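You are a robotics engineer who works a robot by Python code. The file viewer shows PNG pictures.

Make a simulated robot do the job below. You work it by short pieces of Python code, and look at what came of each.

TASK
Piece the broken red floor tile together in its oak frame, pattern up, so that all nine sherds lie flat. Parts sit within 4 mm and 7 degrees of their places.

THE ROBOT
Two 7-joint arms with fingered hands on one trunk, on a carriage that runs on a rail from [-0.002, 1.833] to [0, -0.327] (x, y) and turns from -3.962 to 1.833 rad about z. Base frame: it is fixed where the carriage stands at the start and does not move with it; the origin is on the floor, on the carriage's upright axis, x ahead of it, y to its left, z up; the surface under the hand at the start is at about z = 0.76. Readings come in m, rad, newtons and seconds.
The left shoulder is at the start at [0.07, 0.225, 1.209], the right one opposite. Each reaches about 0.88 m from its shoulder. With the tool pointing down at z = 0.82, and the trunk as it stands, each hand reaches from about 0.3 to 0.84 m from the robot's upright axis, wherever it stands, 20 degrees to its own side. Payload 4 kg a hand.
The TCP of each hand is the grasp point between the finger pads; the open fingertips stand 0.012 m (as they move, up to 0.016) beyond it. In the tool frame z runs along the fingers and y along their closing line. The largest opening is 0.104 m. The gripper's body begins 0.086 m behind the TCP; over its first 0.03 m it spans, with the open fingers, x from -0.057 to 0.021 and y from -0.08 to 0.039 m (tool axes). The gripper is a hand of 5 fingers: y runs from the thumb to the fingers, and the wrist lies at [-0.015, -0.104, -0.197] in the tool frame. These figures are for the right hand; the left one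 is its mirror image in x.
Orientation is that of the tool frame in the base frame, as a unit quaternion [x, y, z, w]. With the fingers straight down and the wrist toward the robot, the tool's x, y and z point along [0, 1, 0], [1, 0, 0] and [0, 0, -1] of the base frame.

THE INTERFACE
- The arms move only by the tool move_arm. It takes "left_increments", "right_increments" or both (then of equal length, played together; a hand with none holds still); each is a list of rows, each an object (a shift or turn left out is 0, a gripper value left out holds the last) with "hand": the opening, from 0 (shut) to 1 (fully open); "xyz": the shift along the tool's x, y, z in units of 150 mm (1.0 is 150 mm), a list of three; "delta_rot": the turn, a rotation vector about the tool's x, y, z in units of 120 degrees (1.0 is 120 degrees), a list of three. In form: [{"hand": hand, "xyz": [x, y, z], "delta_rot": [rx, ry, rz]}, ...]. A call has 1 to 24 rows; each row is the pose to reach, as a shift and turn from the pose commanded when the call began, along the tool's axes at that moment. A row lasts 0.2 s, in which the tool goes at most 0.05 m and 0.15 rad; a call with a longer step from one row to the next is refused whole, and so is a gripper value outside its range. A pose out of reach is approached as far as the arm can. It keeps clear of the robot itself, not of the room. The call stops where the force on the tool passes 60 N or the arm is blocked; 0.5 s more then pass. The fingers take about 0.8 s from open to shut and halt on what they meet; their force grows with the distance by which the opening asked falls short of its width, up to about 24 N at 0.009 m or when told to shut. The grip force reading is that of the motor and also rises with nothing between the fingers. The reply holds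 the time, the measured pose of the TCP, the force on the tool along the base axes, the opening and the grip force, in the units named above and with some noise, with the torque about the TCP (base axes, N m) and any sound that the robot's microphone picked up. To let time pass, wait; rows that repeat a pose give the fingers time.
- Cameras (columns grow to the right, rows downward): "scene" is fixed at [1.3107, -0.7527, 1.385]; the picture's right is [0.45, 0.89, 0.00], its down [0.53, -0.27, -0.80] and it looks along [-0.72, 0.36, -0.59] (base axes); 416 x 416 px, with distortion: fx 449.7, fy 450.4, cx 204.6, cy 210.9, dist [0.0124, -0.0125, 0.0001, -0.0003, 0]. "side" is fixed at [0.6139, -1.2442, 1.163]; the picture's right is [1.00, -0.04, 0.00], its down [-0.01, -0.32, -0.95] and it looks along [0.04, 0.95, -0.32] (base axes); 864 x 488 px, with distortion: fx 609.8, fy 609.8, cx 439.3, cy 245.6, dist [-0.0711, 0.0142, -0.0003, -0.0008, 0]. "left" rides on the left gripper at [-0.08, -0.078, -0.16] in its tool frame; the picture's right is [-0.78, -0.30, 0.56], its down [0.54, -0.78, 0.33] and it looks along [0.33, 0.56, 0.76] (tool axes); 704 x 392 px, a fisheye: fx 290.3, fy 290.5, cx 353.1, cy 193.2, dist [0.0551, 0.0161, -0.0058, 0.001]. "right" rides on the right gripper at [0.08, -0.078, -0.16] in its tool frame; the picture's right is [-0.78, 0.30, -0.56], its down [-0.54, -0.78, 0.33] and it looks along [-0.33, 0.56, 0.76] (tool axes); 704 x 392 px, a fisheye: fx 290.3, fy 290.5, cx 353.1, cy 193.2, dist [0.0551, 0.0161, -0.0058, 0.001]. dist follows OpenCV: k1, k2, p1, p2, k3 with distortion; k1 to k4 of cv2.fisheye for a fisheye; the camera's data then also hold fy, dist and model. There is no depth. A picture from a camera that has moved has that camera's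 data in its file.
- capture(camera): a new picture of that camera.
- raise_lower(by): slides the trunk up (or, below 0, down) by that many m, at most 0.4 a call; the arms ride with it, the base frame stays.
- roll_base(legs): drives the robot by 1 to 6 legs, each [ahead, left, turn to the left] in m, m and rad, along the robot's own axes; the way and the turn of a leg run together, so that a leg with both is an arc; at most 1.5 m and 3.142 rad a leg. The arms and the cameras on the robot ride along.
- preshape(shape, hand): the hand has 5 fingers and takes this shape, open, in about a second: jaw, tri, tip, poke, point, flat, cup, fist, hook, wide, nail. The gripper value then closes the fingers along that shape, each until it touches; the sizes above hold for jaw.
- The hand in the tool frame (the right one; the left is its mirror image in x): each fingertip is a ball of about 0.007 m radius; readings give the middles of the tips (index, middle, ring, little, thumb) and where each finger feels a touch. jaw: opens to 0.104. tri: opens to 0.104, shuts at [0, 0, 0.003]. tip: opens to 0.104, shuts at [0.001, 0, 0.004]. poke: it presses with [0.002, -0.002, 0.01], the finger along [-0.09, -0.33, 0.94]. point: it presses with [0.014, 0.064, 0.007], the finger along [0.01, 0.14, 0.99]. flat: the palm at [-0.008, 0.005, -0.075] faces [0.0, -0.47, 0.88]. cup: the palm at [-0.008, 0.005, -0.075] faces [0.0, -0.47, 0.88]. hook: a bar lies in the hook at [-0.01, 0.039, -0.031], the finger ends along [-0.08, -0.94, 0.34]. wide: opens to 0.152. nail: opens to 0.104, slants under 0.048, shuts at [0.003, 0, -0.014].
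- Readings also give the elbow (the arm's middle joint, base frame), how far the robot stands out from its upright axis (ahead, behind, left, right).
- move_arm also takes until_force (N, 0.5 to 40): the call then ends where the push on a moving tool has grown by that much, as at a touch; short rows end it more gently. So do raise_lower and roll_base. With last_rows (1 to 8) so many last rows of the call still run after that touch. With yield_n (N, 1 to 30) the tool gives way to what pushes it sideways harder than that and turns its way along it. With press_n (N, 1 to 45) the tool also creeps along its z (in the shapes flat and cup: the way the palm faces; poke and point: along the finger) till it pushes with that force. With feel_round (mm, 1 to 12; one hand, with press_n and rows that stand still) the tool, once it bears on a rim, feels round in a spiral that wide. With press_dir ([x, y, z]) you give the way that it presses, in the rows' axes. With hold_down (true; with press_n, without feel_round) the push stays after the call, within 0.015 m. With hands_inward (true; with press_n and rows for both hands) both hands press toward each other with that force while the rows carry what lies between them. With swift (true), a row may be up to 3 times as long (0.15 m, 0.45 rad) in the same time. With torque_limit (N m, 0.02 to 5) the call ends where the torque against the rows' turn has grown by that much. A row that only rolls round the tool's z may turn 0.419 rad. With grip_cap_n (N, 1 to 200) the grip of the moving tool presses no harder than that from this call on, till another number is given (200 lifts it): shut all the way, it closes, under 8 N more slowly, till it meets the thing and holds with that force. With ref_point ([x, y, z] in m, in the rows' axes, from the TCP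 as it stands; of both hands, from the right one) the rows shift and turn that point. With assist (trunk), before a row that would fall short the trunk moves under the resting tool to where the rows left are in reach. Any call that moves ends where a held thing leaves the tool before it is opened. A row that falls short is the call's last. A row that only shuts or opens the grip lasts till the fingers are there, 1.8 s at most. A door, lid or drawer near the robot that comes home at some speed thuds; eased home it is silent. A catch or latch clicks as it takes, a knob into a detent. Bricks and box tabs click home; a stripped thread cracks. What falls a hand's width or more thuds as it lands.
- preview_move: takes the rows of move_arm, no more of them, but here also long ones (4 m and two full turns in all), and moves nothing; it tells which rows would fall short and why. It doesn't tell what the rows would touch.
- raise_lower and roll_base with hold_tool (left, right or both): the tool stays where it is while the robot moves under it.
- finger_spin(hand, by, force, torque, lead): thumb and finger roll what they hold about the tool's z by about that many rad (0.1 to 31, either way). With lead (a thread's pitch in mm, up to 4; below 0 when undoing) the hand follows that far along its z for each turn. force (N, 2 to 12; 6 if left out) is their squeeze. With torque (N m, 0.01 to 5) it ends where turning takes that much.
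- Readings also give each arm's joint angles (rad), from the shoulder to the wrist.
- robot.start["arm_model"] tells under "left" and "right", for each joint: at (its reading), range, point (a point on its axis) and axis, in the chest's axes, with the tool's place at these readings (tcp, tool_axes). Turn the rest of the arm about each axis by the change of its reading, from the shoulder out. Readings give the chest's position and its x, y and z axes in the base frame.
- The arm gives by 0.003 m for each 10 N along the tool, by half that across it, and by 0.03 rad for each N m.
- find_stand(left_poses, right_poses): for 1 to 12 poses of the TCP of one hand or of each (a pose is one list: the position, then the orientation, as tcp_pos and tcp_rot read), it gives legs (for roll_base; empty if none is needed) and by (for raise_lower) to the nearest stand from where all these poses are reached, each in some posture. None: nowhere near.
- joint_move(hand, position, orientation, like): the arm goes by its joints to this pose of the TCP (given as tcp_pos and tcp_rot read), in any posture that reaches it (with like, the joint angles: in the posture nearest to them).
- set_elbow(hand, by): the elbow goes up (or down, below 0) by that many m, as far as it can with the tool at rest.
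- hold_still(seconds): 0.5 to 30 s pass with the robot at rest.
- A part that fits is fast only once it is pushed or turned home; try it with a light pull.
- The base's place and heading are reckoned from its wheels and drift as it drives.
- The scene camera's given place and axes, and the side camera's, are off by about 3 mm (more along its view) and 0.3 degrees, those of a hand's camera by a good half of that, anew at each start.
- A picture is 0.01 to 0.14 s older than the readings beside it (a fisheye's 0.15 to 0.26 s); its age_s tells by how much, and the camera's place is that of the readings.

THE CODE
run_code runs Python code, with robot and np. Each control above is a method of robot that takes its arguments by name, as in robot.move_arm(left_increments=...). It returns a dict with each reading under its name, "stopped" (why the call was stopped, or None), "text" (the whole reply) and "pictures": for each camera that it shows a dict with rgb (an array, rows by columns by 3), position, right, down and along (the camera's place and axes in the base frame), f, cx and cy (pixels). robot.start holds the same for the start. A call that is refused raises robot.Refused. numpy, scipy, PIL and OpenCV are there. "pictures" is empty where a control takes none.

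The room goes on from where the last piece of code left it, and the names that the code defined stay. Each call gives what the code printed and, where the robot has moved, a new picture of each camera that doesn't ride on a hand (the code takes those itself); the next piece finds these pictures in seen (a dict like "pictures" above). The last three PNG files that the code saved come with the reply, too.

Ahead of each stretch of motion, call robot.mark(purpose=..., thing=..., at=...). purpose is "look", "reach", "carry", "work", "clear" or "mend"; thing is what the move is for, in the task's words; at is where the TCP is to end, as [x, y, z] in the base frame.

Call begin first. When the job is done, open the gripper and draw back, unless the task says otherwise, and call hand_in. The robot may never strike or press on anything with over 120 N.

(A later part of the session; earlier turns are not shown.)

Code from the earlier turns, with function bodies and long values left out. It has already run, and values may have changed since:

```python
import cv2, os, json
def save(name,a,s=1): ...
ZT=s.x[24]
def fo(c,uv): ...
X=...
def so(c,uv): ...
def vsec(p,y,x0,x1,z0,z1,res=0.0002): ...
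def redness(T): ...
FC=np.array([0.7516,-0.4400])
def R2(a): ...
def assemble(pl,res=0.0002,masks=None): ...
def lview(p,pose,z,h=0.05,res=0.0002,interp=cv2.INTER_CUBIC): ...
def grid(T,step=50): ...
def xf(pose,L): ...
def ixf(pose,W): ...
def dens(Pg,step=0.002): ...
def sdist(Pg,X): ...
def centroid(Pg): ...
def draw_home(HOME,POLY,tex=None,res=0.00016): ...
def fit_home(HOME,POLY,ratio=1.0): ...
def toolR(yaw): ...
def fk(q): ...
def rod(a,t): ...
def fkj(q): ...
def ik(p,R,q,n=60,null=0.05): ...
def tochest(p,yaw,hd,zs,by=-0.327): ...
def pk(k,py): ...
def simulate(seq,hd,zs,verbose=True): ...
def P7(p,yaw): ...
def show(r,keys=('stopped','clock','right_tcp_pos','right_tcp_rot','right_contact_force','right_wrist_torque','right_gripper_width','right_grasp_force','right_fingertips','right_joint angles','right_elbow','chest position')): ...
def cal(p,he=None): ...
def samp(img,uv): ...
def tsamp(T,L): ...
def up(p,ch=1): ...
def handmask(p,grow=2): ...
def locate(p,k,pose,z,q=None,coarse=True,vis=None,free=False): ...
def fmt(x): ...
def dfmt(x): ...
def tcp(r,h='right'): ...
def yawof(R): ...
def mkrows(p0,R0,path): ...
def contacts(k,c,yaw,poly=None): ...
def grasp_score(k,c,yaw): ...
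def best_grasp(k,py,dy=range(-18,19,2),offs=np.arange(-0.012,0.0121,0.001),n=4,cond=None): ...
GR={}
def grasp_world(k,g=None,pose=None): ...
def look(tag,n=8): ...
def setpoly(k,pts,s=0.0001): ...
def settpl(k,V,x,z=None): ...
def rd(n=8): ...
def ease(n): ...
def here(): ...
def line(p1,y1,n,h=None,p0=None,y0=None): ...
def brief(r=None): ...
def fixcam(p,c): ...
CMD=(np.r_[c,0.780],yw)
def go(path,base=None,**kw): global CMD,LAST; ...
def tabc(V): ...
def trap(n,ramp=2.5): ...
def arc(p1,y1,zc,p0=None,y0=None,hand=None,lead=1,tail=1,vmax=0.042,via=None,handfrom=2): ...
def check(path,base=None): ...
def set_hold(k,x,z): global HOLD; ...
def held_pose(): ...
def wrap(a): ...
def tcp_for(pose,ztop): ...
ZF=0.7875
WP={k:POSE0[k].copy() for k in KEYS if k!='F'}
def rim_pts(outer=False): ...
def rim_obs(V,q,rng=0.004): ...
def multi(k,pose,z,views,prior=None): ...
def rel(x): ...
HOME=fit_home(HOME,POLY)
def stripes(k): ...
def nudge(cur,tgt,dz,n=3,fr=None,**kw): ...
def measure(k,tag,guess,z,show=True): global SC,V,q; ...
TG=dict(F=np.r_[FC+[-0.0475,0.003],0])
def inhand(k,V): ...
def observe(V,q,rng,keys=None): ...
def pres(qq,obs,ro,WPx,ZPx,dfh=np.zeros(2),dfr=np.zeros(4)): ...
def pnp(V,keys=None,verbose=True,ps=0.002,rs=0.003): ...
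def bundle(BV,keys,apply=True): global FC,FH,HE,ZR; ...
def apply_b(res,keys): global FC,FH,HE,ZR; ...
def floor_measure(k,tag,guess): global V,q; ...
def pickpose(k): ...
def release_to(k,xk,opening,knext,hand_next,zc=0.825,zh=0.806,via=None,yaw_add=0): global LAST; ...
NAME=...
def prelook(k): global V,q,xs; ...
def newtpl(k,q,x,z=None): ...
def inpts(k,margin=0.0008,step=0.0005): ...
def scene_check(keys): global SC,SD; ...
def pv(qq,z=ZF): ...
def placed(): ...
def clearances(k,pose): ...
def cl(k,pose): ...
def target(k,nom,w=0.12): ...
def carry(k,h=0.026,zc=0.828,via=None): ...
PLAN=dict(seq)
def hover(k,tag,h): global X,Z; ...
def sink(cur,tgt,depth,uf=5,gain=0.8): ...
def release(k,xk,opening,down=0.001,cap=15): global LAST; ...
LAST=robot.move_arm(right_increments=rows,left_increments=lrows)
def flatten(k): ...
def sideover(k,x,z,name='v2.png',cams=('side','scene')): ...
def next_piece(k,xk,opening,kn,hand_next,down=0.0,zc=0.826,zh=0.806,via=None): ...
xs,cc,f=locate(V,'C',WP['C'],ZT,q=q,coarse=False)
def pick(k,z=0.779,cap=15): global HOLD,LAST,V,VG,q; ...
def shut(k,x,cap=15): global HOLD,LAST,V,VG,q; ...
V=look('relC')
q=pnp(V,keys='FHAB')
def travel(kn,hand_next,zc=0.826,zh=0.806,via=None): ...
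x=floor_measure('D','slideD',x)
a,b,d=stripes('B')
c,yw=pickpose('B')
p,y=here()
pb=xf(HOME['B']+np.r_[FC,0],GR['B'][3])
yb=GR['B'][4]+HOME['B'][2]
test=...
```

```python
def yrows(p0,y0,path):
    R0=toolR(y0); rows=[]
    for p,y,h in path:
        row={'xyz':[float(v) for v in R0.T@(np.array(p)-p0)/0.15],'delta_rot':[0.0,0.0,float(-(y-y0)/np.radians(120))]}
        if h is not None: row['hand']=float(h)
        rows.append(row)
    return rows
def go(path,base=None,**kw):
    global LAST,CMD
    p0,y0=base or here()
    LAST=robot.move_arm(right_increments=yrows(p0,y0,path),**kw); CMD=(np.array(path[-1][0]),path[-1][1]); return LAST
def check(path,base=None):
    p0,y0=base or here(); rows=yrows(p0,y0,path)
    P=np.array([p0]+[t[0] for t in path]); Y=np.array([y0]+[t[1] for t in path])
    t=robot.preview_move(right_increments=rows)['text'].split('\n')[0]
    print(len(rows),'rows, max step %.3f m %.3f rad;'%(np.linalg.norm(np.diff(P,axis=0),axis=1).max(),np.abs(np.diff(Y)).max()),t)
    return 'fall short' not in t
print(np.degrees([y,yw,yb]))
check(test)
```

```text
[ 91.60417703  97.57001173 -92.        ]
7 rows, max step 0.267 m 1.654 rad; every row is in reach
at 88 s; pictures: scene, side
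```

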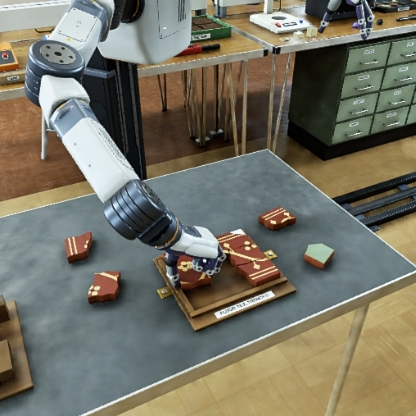

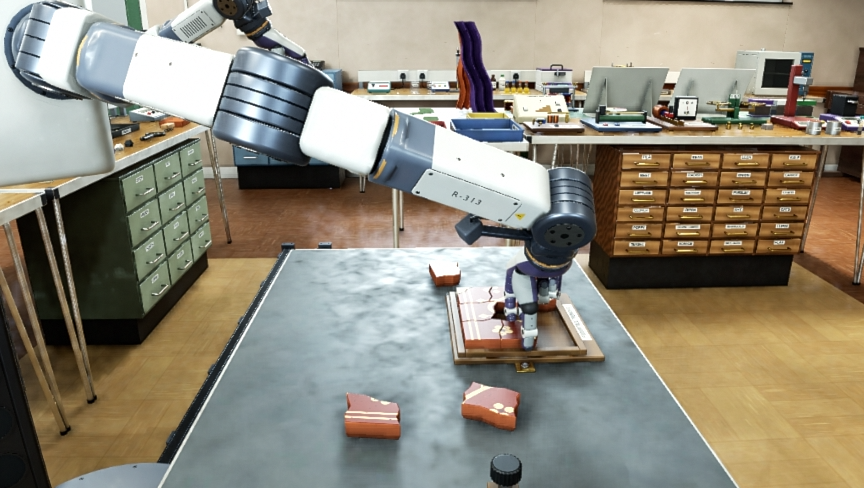

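```python
release('D',np.r_[FC+[0.0008,-0.0617],np.radians(-2.7)],0.66,down=0)
if travel('B',0.76):
    prelook('B'); scene_check('FHAECD')
```

```text
stop None t 89.1 tcp [ 0.7556 -0.5006  0.7887] yaw 91.6 tilt [-0.   0.2] F [-0.3, 0.1, -0.1] w 0.071 g 0.0
   tips [[0.0085, 0.0418, 0.0044], [-0.0091, 0.0416, 0.0038], [-0.0009, -0.0433, 0.0024]] q [1.154, 1.225, -1.571, 0.803, 2.452, -1.178, -1.686] {}
13 rows, max step 0.040 m 0.016 rad; every row is in reach
stop None t 92.0 tcp [ 0.6664 -0.2487  0.8038] yaw 97.2 tilt [-0.1  0.2] F [0.3, 0.7, -1.6] w 0.0807 g 0.1
   tips [[0.0087, 0.0458, 0.0038], [-0.0092, 0.0477, 0.0037], [0.0006, -0.0476, 0.0032]] q [1.333, 1.059, -1.681, 1.361, 2.112, -0.819, -1.058] {}
preB pnp d [0.5 0.7 0.3] [ 0.01 -0.01 -0.02] pieces {'B': 0.04} rim {}
B [0.6624 -0.2479 -170.7°] [-0.01 -0.00 mm 0.12°] 0.988 0.99
scene F [-47.7 3.4 mm -0.2°] vs map [-0.01 0.31 mm 0.02°] 0.97 0.97
scene H [-45.4 58.6 mm 1.7°] vs map [-0.09 0.33 mm 0.10°] 0.96 0.95
scene A [-47.7 -58.8 mm 0.4°] vs map [-0.20 0.16 mm -0.20°] 0.96 0.97
scene E [49.9 59.2 mm 0.1°] vs map [0.05 0.28 mm 0.04°] 0.98 1.0
scene C [0.1 58.6 mm -1.5°] vs map [0.12 0.37 mm -0.09°] 0.97 1.0
scene D [0.1 -62.7 mm -2.5°] vs map [-0.65 -1.05 mm 0.15°] 0.99 1.0
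at 92 s; pictures: scene, side, v.png, v2.png, right.png
```

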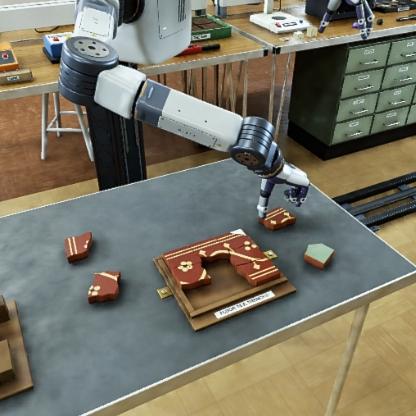

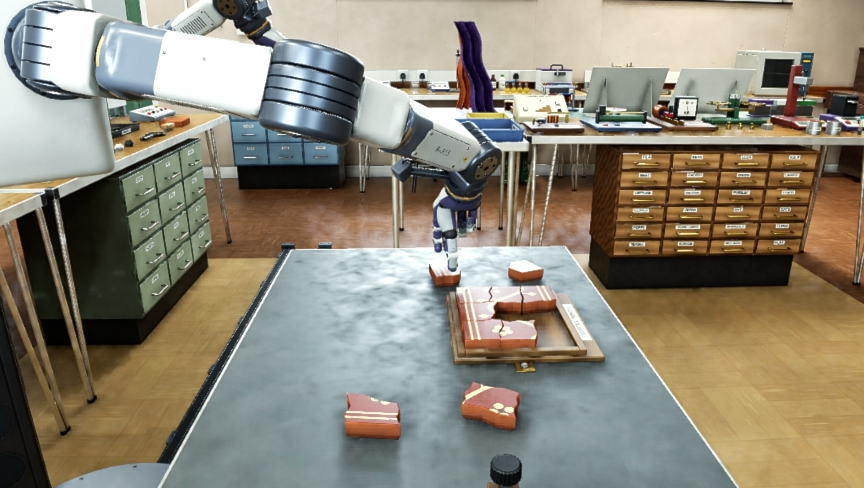

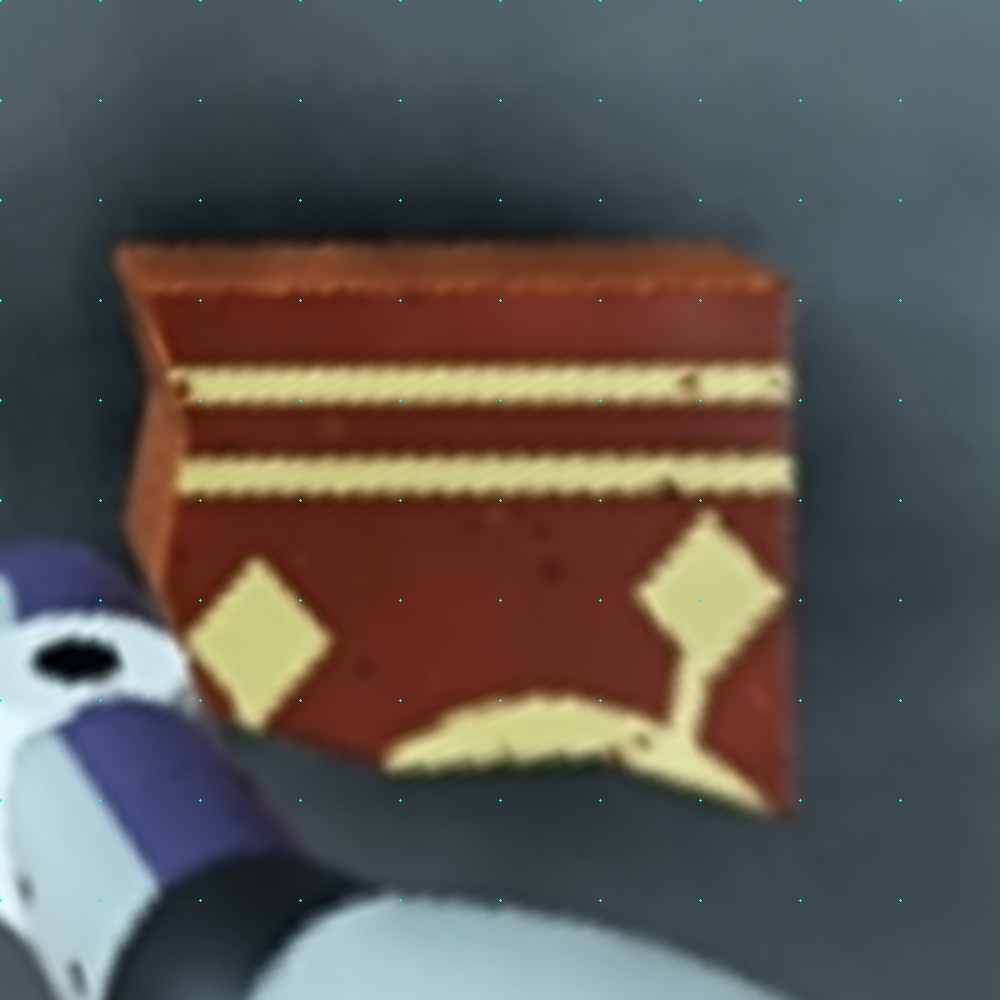

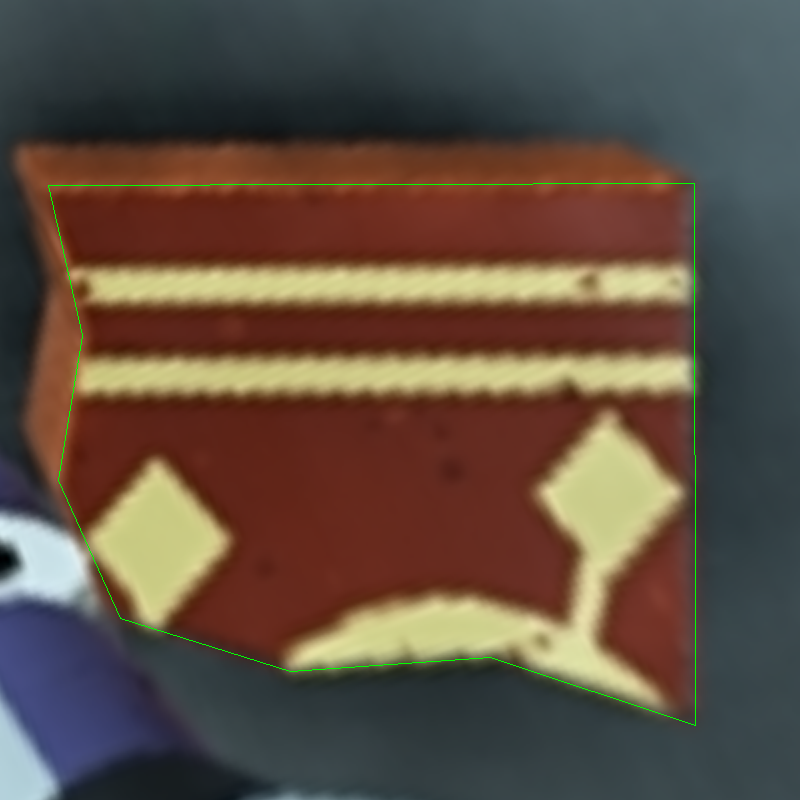

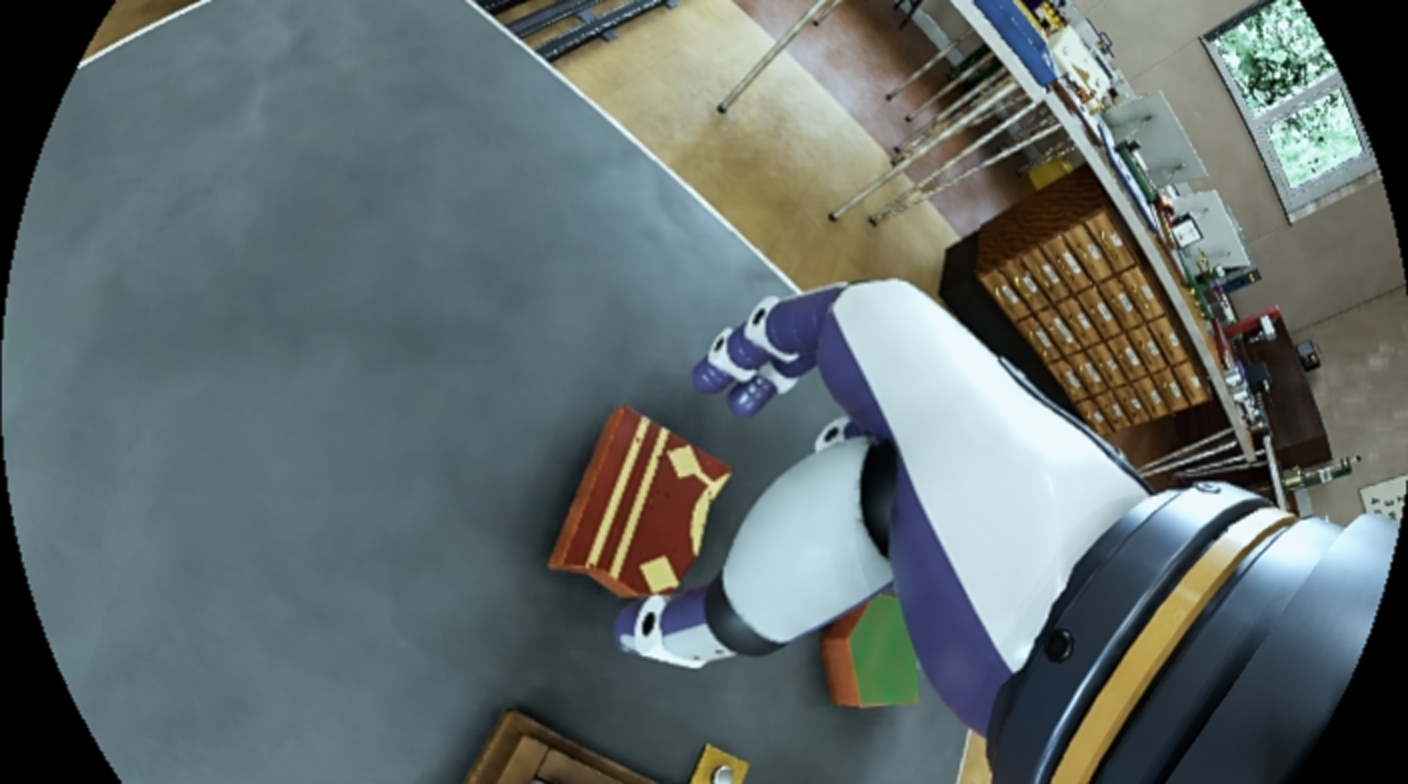

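```python
WP['B']=xs; WP['D']=np.r_[FC+[0.0002,-0.0628],np.radians(-2.5)]; WP['A']=np.r_[FC+[-0.0476,-0.0591],np.radians(0.5)]
TG['B']=HOME['B']+np.r_[FC,0]+[-0.0002,-0.0002,0]; print(cl('B',TG['B']))
def arc(p1,y1,zc,p0=None,y0=None,hand=None,lead=1,tail=1,vmax=0.042,via=None,handfrom=2):
    a,b=here(); p0=a if p0 is None else np.array(p0); y0=b if y0 is None else y0; p1=np.array(p1)
    d=np.linalg.norm((p1-p0)[:2])
    for n in range(4,25-lead-tail):
        s=trap(n)
        if np.diff(np.r_[0,s]).max()*d<=vmax and np.diff(np.r_[0,s]).max()*abs(y1-y0)<=0.147: break
    s=np.r_[np.zeros(lead),s,np.ones(tail)]; N=len(s); i=np.arange(1,N+1)
    sm=lambda t:(lambda u:u*u*(3-2*u))(np.clip(t,0,1))
    z=p0[2]+(zc-p0[2])*sm(i/(lead+1.5))+(p1[2]-zc)*sm((i-(N-tail-2.5))/(tail+2.5))
    out=[]
    for j,(t,zz) in enumerate(zip(s,z)):
        xy=p0[:2]+(p1-p0)[:2]*t
        if via is not None: xy=xy+np.array(via)*4*t*(1-t)
        out.append((np.r_[xy,zz],y0+(y1-y0)*t,hand if j>=handfrom else None))
    return out
def carry(k,h=0.026,zc=0.828,via=None):
    p,y=here(); p1,y1=tcp_for(TG[k],ZF+h); p1[2]=ZF+h+(p[2]-ZT)
    y1=np.radians(PLAN[k])+wrap(y1-np.radians(PLAN[k]))
    path=arc(p1,y1,zc,via=via)
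    if not check(path): return False
    sw=np.abs(np.diff([y]+[t[1] for t in path])).max()>0.149
    robot.mark(purpose='carry',thing=NAME[k],at=[float(p1[0]),float(p1[1]),float(p1[2]-h)])
    go(path,**({'swift':True} if sw else {})); brief(); return True
if pick('B',z=0.7800):
    if carry('B',h=0.026,zc=0.832): hover('B','hovB',0.026); sideover('B',X,Z)
```

```text
{'D': 1.1, 'far': 1.6, 'right': 1.0}
offset [0.5 0.7 0.3]
stop None t 93.1 tcp [ 0.6659 -0.2497  0.78  ] yaw 97.8 tilt [-0.1  0.2] F [-0.1, -0.1, 0.1] w 0.0807 g 0.1
   tips [[0.0087, 0.0458, 0.0038], [-0.0092, 0.0477, 0.0037], [0.0006, -0.0476, 0.0032]] q [1.274, 1.04, -1.665, 1.326, 2.129, -0.796, -1.114] {}
seen [-0.78 -1.34 mm 0.06°] 0.985 0.95 cz by size 162.3 by reading 161.4
stop None t 94.7 tcp [ 0.6658 -0.2495  0.7802] yaw 97.8 tilt [-0.   0.2] F [0.2, -1.3, 0.5] w 0.0596 g 14.2
   tips [[0.0076, 0.0337, 0.0039], [-0.0088, 0.035, 0.0042], [0.0002, -0.039, 0.0027]] q [1.274, 1.04, -1.667, 1.326, 2.128, -0.796, -1.112] {'right_touch': [[0.0084, 0.0291, 0.0046], [-0.008, 0.0298, 0.0043], None, None, [-0.001, -0.0337, 0.003]]}
gripB pnp d [0. 0. 0.] [0. 0. 0.] pieces {} rim {}
gripped [-0.80 -2.77 mm 0.77°] 0.982 0.94 cz pnp/size/reading [161.6 161.8 161.6] tilt -0.7 -0.3
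24 rows, max step 0.028 m 0.170 rad; every row is in reach
stop None t 99.9 tcp [ 0.7987 -0.5013  0.8145] yaw -92.7 tilt [ 0.3 -0.1] F [-0.3, -1.0, -1.4] w 0.056 g 14.2
   tips [[0.0083, 0.0324, 0.0037], [-0.009, 0.0332, 0.0043], [0.0002, -0.039, 0.0027]] q [1.379, 0.925, -1.731, 0.853, 1.169, -1.651, 2.243] {'right_touch': [[0.0092, 0.0293, 0.0042], [-0.0088, 0.0303, 0.0046], None, None, [-0.001, -0.0343, 0.0029]]}
hovB pnp d [-1.4  2.   1.2] [ 0.04  0.01 -0.03] pieces {'F': 0.22} rim {(0, 1): (22, 0.0), (0, -1): (2, 0.4), (1, -1): (1, 0.1)}
rigid [51.8 -59.5 mm -0.1°] z 27.6 tilt 0.0 0.0 0.961 0.93 (expected z 26.0)
hand only [52.1 -59.2 mm -0.3°] z 28.3 tilt 0.0 0.5
hand+scene [50.3 -60.0 mm 0.7°] z 24.1 tilt -2.3 -1.4
   F [-47.3 3.1 mm -0.1°] vs map [0.41 0.02 mm 0.19°] 0.97 0.9
to go [0.43 -0.74 mm -0.28°] {'D': 0.4, 'far': 2.1, 'right': 1.8}
at 100 s; pictures: scene, side, right.png, v.png, v2.png
```

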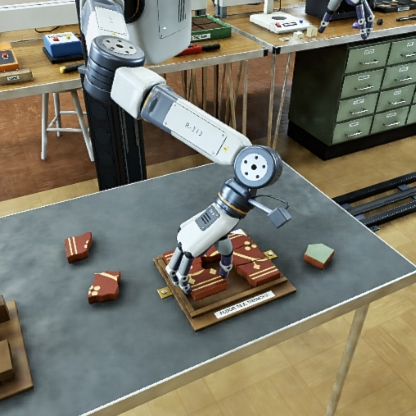

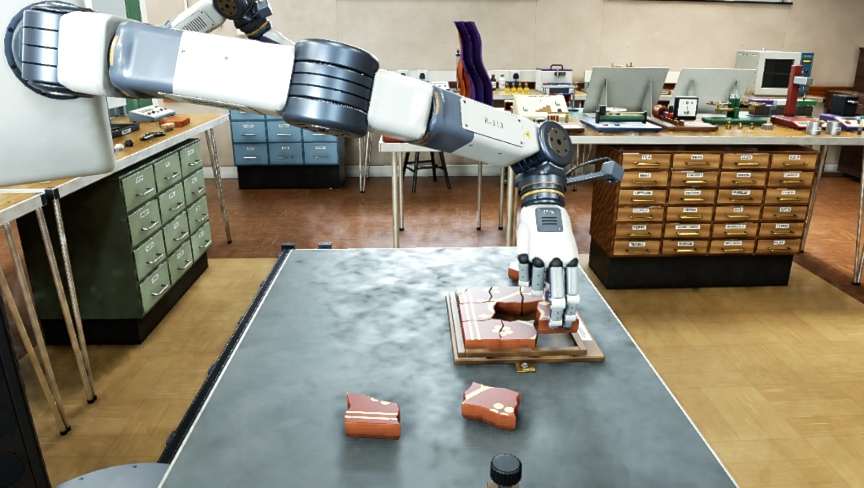

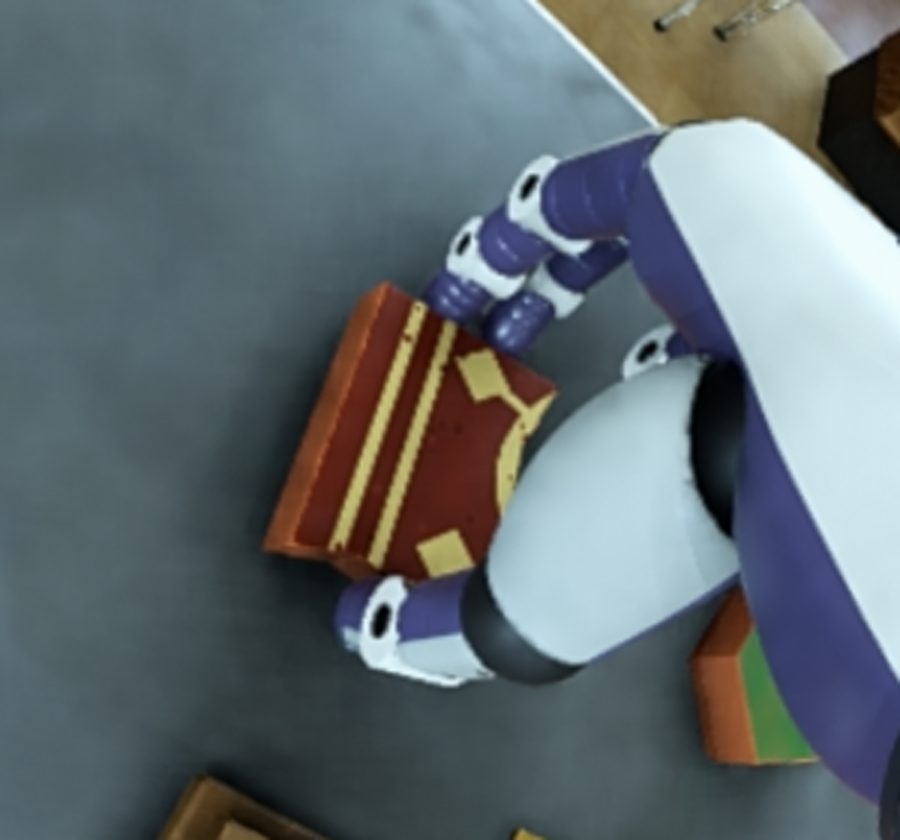

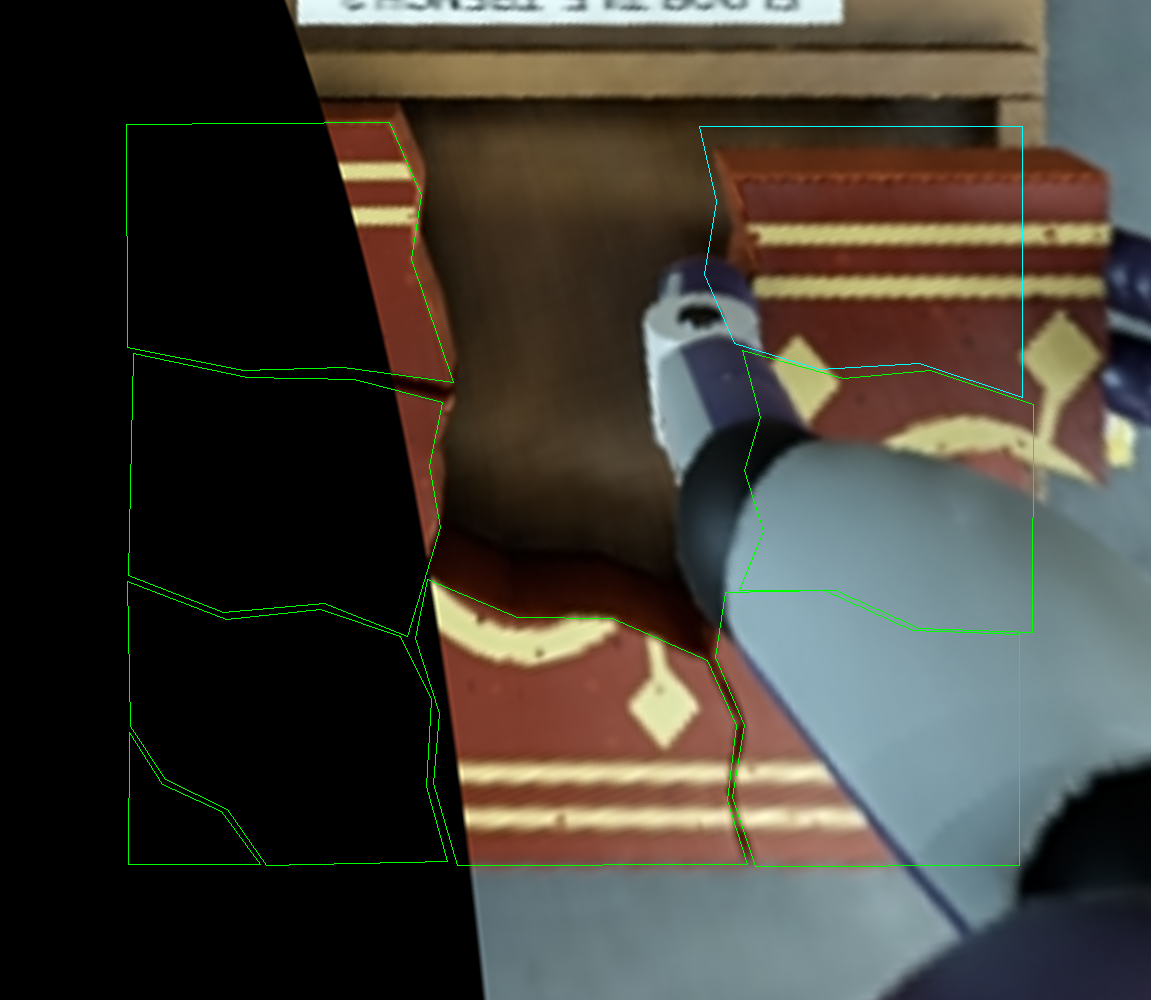

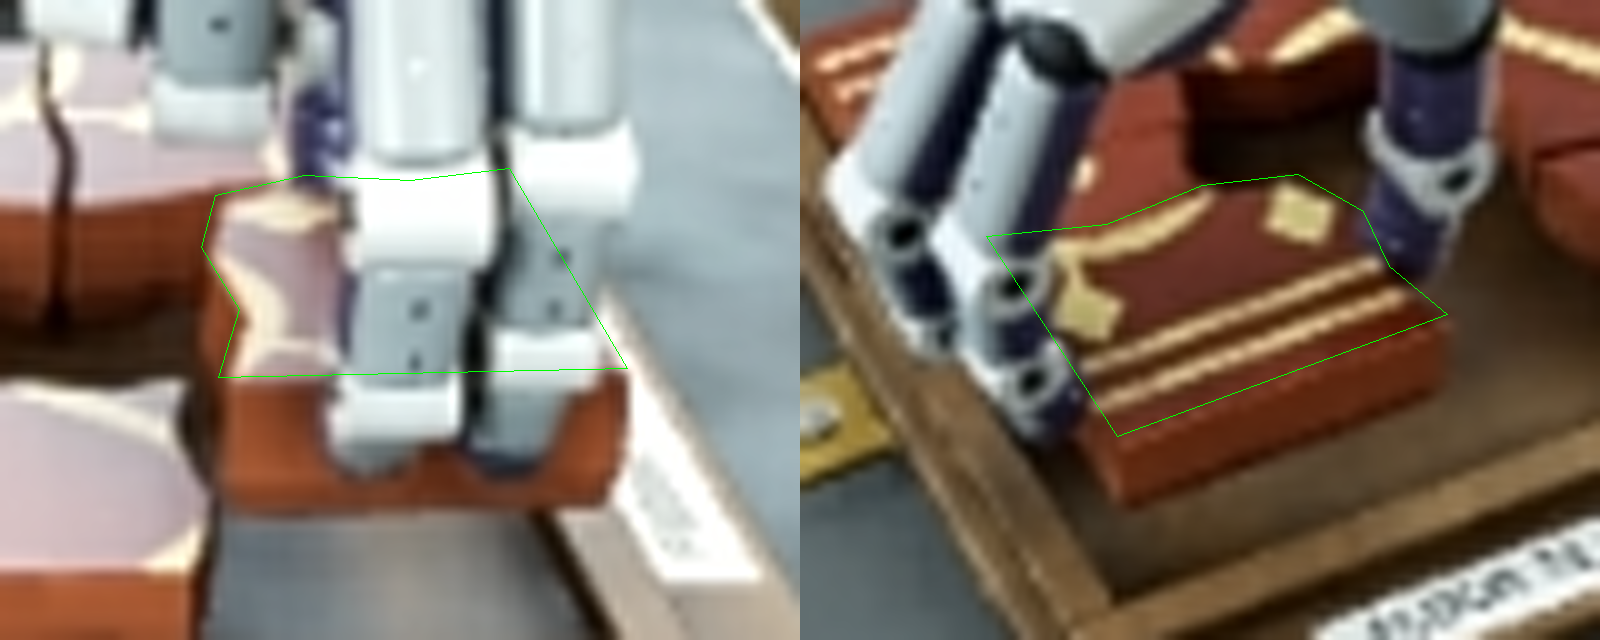

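```python
sink(np.r_[FC+[0.0517,-0.0595],np.radians(-0.1)],np.r_[FC+[0.0526,-0.0602],np.radians(-0.3)],0.0272,uf=6,gain=1.0)
hover('B','downB',0); x=floor_measure('B','downB',X); print(cl('B',x)); sideover('B',X,Z)
```

```text
stop None t 101.7 tcp [ 0.8005 -0.5023  0.788 ] yaw -92.6 tilt [ 0.3 -0.2] F [0.1, 0.8, 1.2] w 0.0557 g 14.4
   tips [[0.0083, 0.0324, 0.0037], [-0.009, 0.0332, 0.0043], [0.0002, -0.039, 0.0027]] q [1.319, 0.887, -1.721, 0.782, 1.171, -1.597, 2.236] {'right_touch': [[0.0083, 0.0294, 0.0034], [-0.0097, 0.0299, 0.0043], None, None, [-0.001, -0.0342, 0.0031]]}
   sank 26.5 [-0.02, -0.05, 0.01]
downB pnp d [-0.4  1.6 -1. ] [ 0.   -0.01 -0.07] pieces {'F': 0.06} rim {(0, 1): (21, 0.01)}
rigid [53.5 -61.3 mm -0.2°] z -0.2 tilt 0.0 0.0 0.963 0.94 (expected z 0.0)
hand only [53.8 -60.9 mm -0.2°] z 0.5 tilt -0.3 0.0
hand+scene [53.5 -60.9 mm 0.0°] z -0.3 tilt -0.8 -0.4
   F [-47.7 3.1 mm -0.4°] vs map [-0.05 0.01 mm -0.12°] 0.97 0.77
   A [-47.8 -59.3 mm 0.5°] vs map [-0.18 -0.16 mm 0.03°] 0.96 0.34
to go [-1.25 1.09 mm -0.17°] {'D': 2.5, 'far': 0.4, 'right': -0.1}
downB pnp d [-0.4  1.6 -1. ] [ 0.01 -0.01 -0.07] pieces {'F': 0.05} rim {(0, 1): (21, -0.0)}
B at floor height [53.6 -61.2 mm -0.2°] 0.963 0.94 | free [53.8 -60.9 mm -0.2°] z 0.6 tilt -0.2 0.1
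{'D': 2.6, 'far': 0.3, 'right': 0.0}
at 102 s; pictures: scene, side, v.png, v2.png
```

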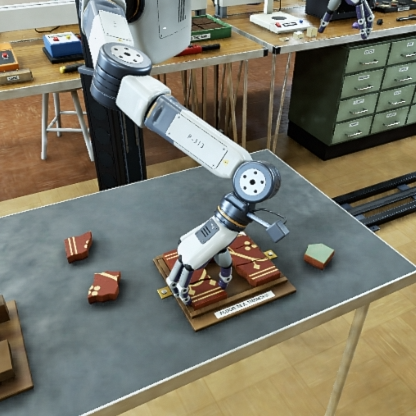

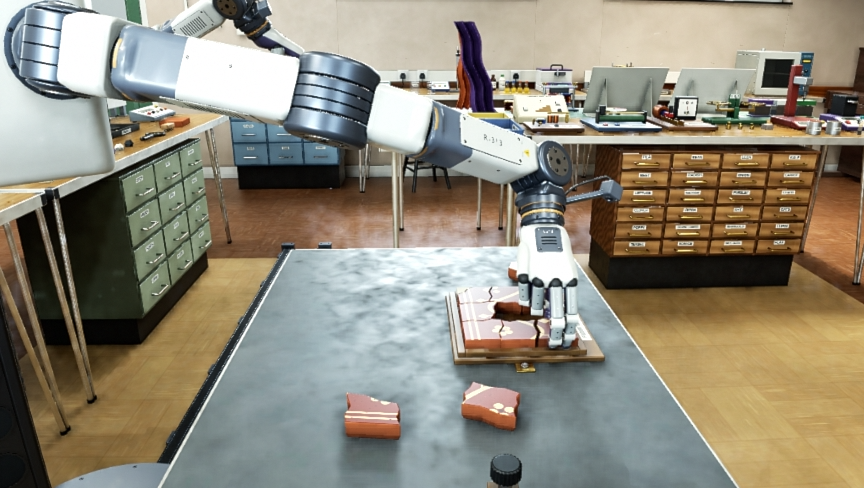

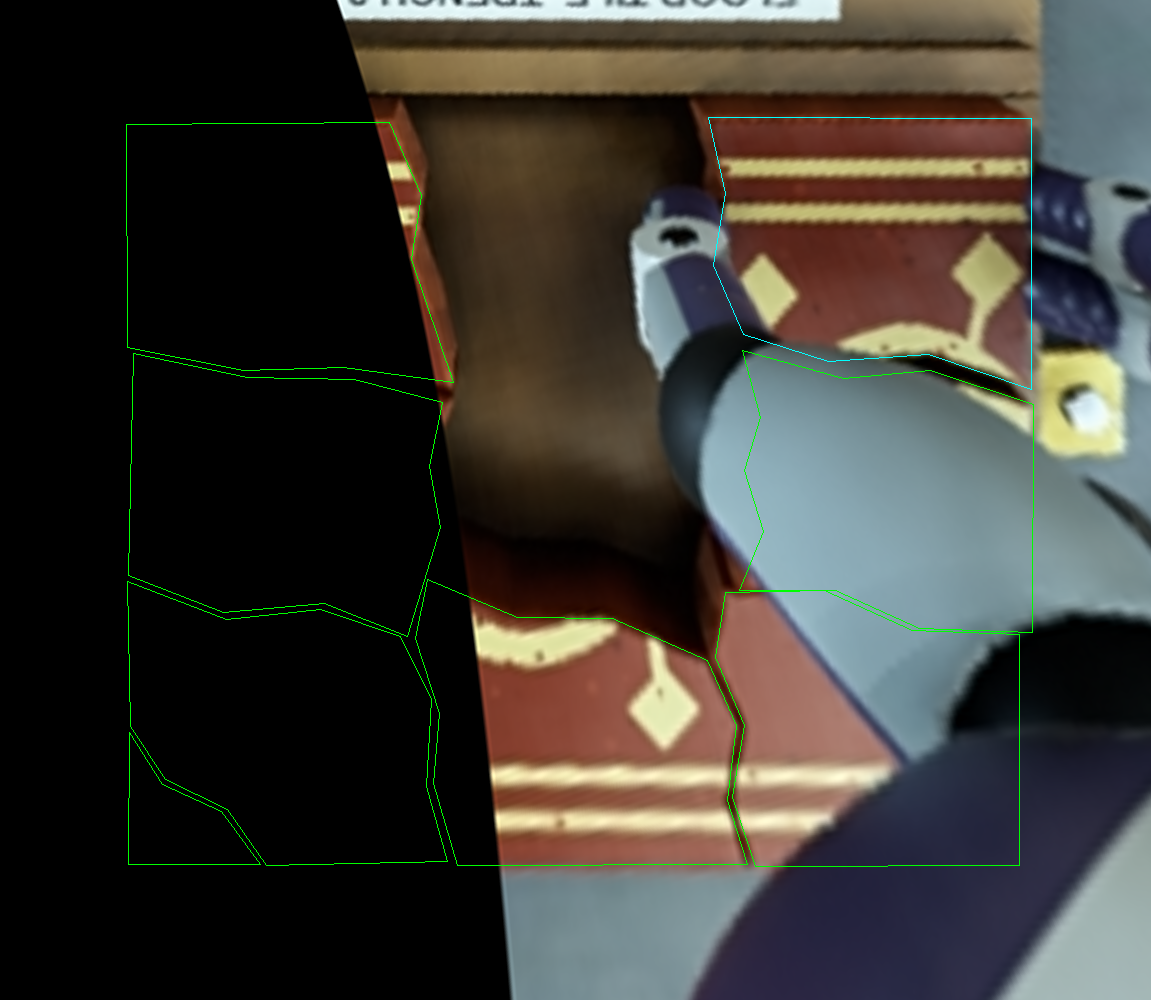

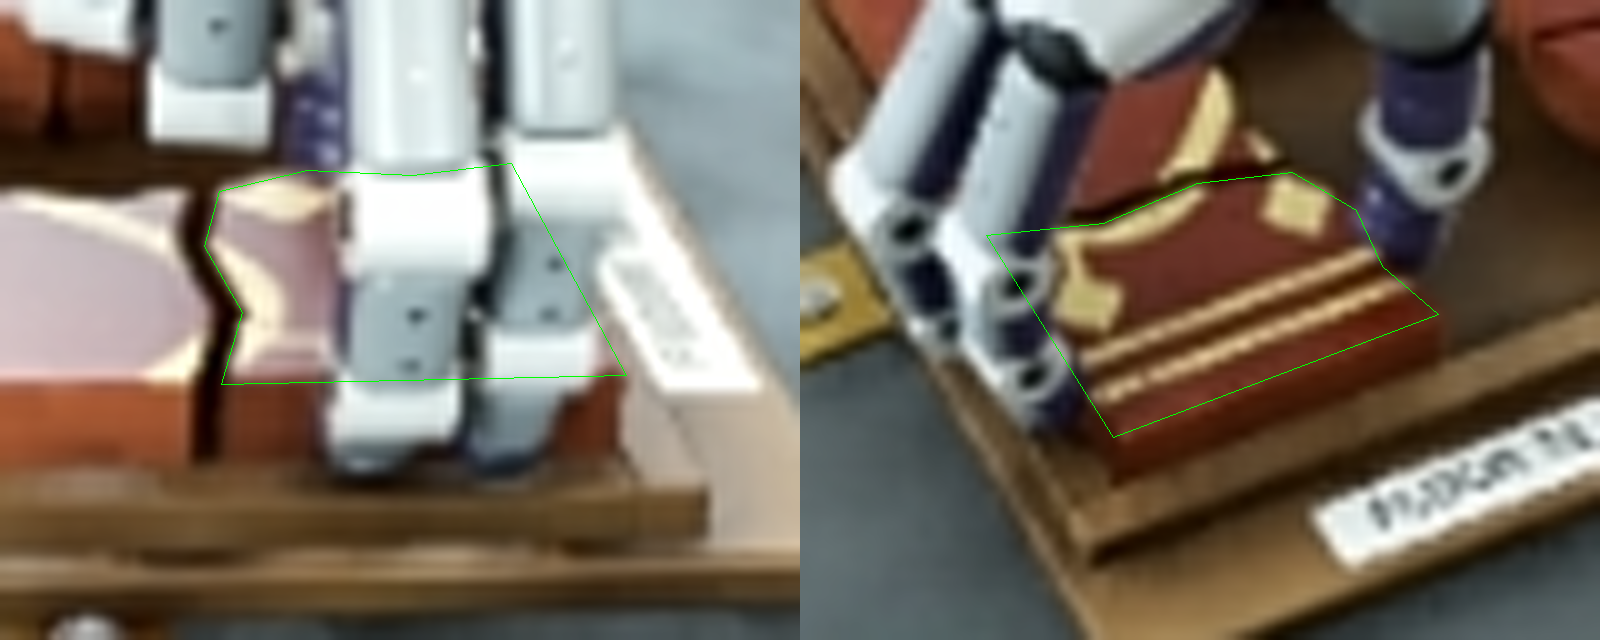

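```python
GR['I']=best_grasp('I',0,n=8)
release('B',np.r_[FC+[0.0536,-0.0611],np.radians(-0.2)],0.71,down=0)
if travel('I',0.64):
    prelook('I'); scene_check('FHAECDB')
```

```text
I score 3.66 yaw 2 off -8mm width 52.6 dy 0.6 normals [-2, -2, 11]
I score 3.66 yaw -2 off 8mm width 42.1 dy -0.6 normals [2, 2, 11]
I score 3.80 yaw -4 off 7mm width 42.2 dy -1.2 normals [4, 4, 10]
I score 3.89 yaw 2 off -7mm width 52.4 dy 0.6 normals [-2, -2, 15]
I score 3.89 yaw 0 off -9mm width 52.5 dy -0.0 normals [0, 0, 10]
I score 4.11 yaw -4 off 8mm width 42.0 dy -1.2 normals [4, 4, 7]
I score 4.13 yaw -2 off 9mm width 41.9 dy -0.6 normals [2, 2, 9]
I score 4.14 yaw 4 off -7mm width 52.7 dy 1.2 normals [-4, -4, 12]
stop None t 103.0 tcp [ 0.8007 -0.5016  0.7867] yaw -92.6 tilt [-0.1  0. ] F [1.1, 0.3, -0.8] w 0.0752 g 0.0
   tips [[0.0094, 0.0436, 0.004], [-0.009, 0.0449, 0.0038], [0.0, -0.0447, 0.0028]] q [1.318, 0.883, -1.719, 0.773, 1.176, -1.597, 2.227] {}
14 rows, max step 0.039 m 0.003 rad; every row is in reach
stop None t 106.0 tcp [ 0.5516 -0.6698  0.8081] yaw -94.0 tilt [ 0.1 -0.2] F [-0.1, -0.7, -0.6] w 0.0673 g 0.1
   tips [[0.0093, 0.0396, 0.0044], [-0.0095, 0.0406, 0.0041], [-0.0004, -0.0408, 0.0026]] q [1.312, 1.792, -1.829, 1.986, 1.038, -1.628, 2.592] {}
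preI pnp d [0.3 1.2 0.3] [-0.01  0.   -0.06] pieces {'G': 0.08, 'I': 0.09} rim {(1, -1): (3, -0.18)}
I [0.5626 -0.6676 -95.3°] [0.07 -0.07 mm -0.09°] 0.932 0.98
scene F [-47.7 3.4 mm -0.2°] vs map [-0.01 0.34 mm 0.01°] 0.97 0.97
scene H [-45.4 58.7 mm 1.7°] vs map [-0.07 0.38 mm 0.08°] 0.96 0.95
scene A [-47.7 -58.9 mm 0.4°] vs map [-0.10 0.25 mm -0.11°] 0.96 0.97
scene E [49.8 59.2 mm 0.2°] vs map [0.04 0.30 mm 0.06°] 0.98 1.0
scene C [0.1 58.6 mm -1.6°] vs map [0.10 0.35 mm -0.18°] 0.98 1.0
scene D [0.1 -62.7 mm -2.5°] vs map [-0.09 0.07 mm -0.03°] 0.99 1.0
scene B [53.9 -60.7 mm -0.2°] vs map [0.27 0.43 mm 0.01°] 0.99 1.0
at 106 s; pictures: scene, side, v.png, v2.png, right.png
```

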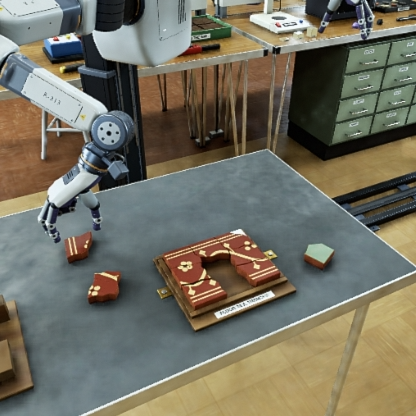

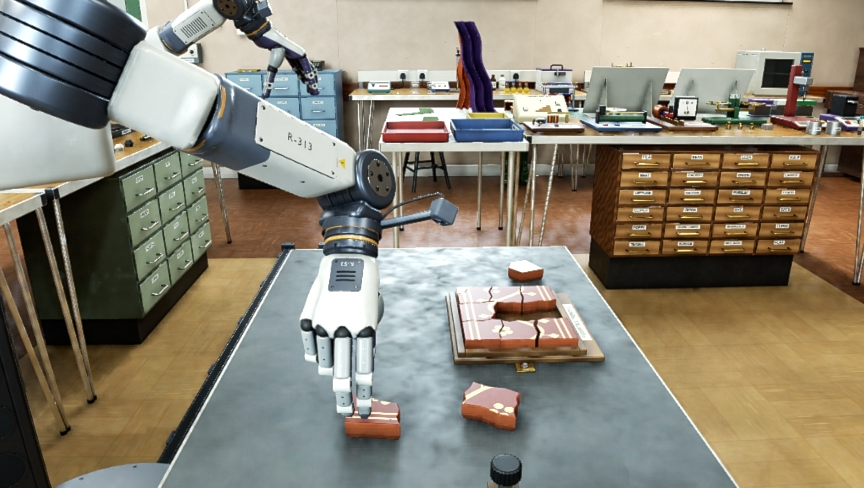

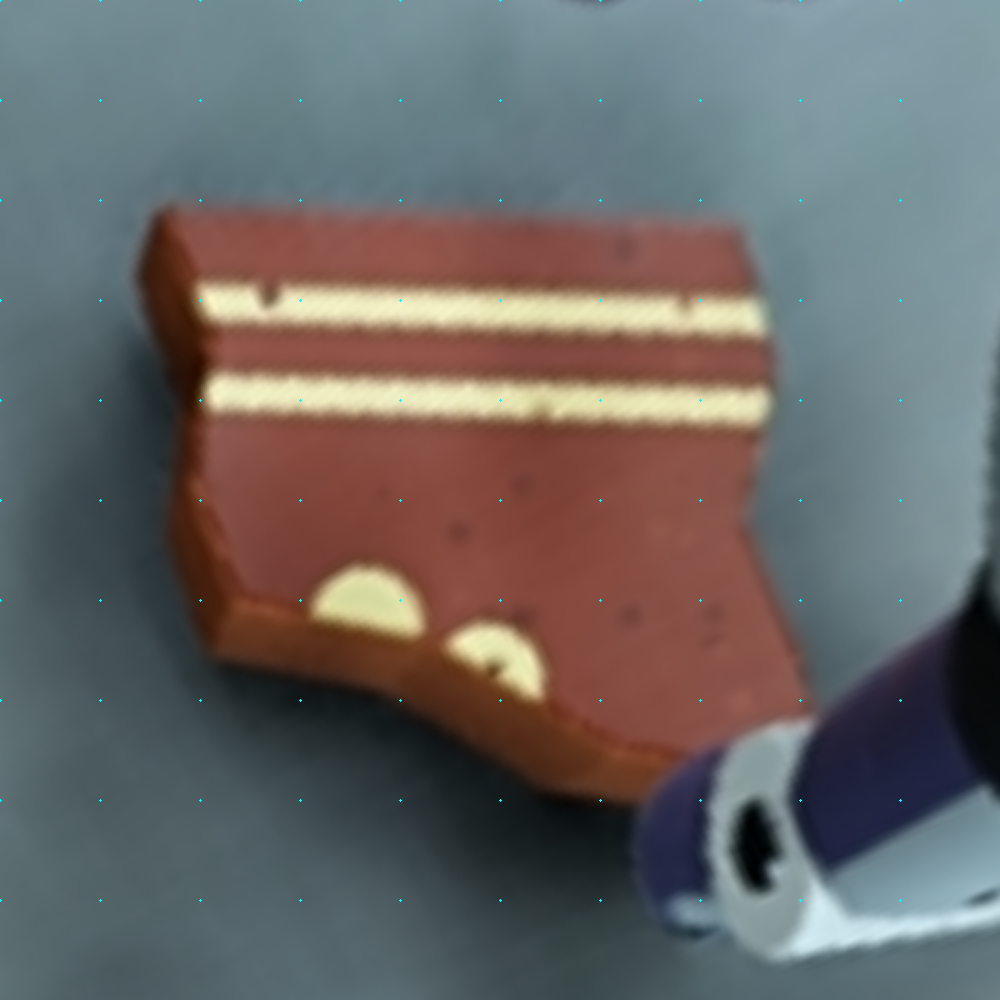

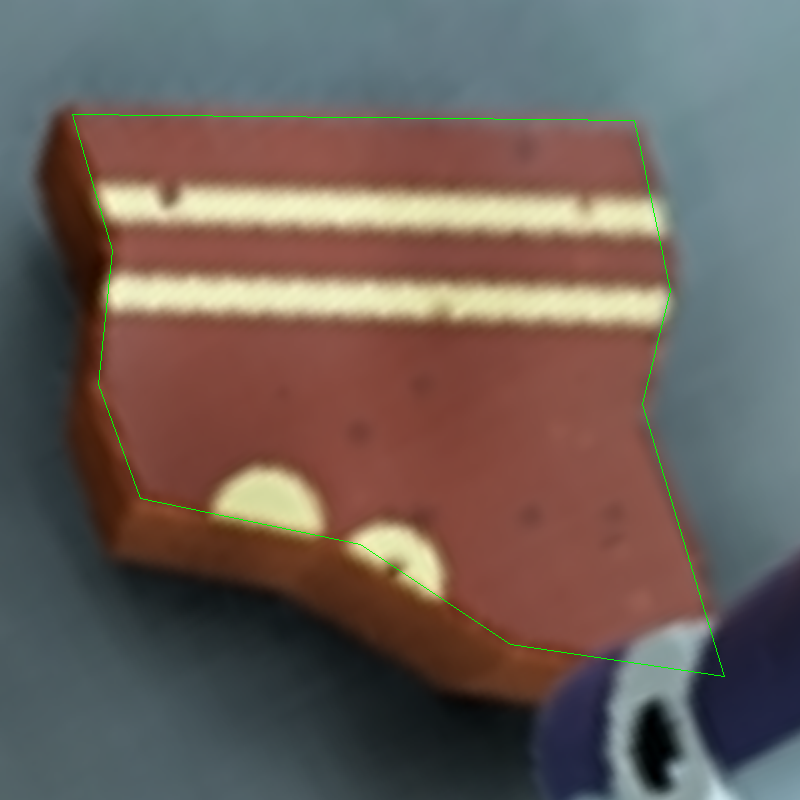

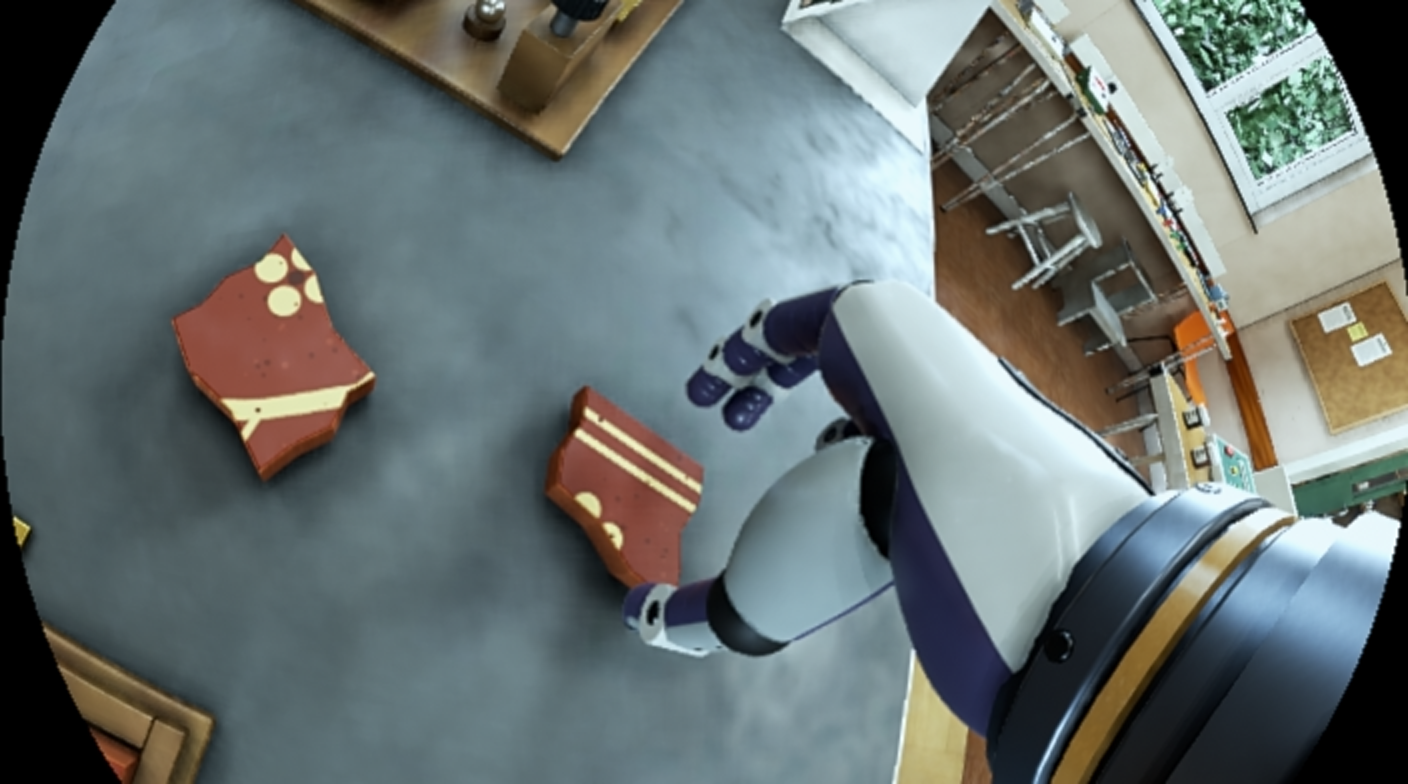

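```python
WP['B']=np.r_[FC+[0.0538,-0.0610],np.radians(-0.2)]
setpoly('I',[(163,205),(742,220),(777,370),(747,520),(838,775),(610,744),(432,640),(232,597),(194,470),(210,345)])
newtpl('I',q,xs); WP['I']=xs; flatten('I')
a,b,d=stripes('I'); print(np.degrees(a),b,d)
HOME['I']=np.array([0.0453,0.0002,a])
TG['I']=target('I',HOME['I']+np.r_[FC,0]+[0.0005,0,0],w=0.1)
GR['I']=best_grasp('I',0,n=8)
xg,cc,f=locate(V,'G',WP['G'],ZT,q=q,coarse=False); QI=q
T=cv2.resize(lview(q,xg,ZT),None,fx=2,fy=2,interpolation=cv2.INTER_CUBIC); save('v.png',grid(T,100))
```

```text
I hidden part 0.018
1.5847197114752702 0.01459012510639742 -0.008905913005761656
target I [44.9 0.4 mm 1.0°] {'E': 1.6, 'D': 1.8, 'B': 1.8, 'far': 1.7}
I score 3.73 yaw 2 off -8mm width 52.7 dy 0.6 normals [-2, -2, 11]
I score 3.99 yaw 2 off -9mm width 52.8 dy 0.6 normals [-2, -2, 8]
I score 4.05 yaw 0 off -9mm width 52.6 dy -0.0 normals [0, 0, 11]
I score 4.12 yaw 4 off -7mm width 52.9 dy 1.2 normals [-4, -4, 12]
I score 4.33 yaw 0 off -10mm width 52.7 dy -0.0 normals [0, 0, 7]
I score 4.38 yaw 4 off -8mm width 53.0 dy 1.2 normals [-4, -4, 10]
I score 4.54 yaw 2 off -7mm width 52.5 dy 0.6 normals [-2, -2, 18]
I score 4.72 yaw 2 off -10mm width 52.9 dy 0.6 normals [-2, -2, 8]
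at 106 s; pictures: v.png
```

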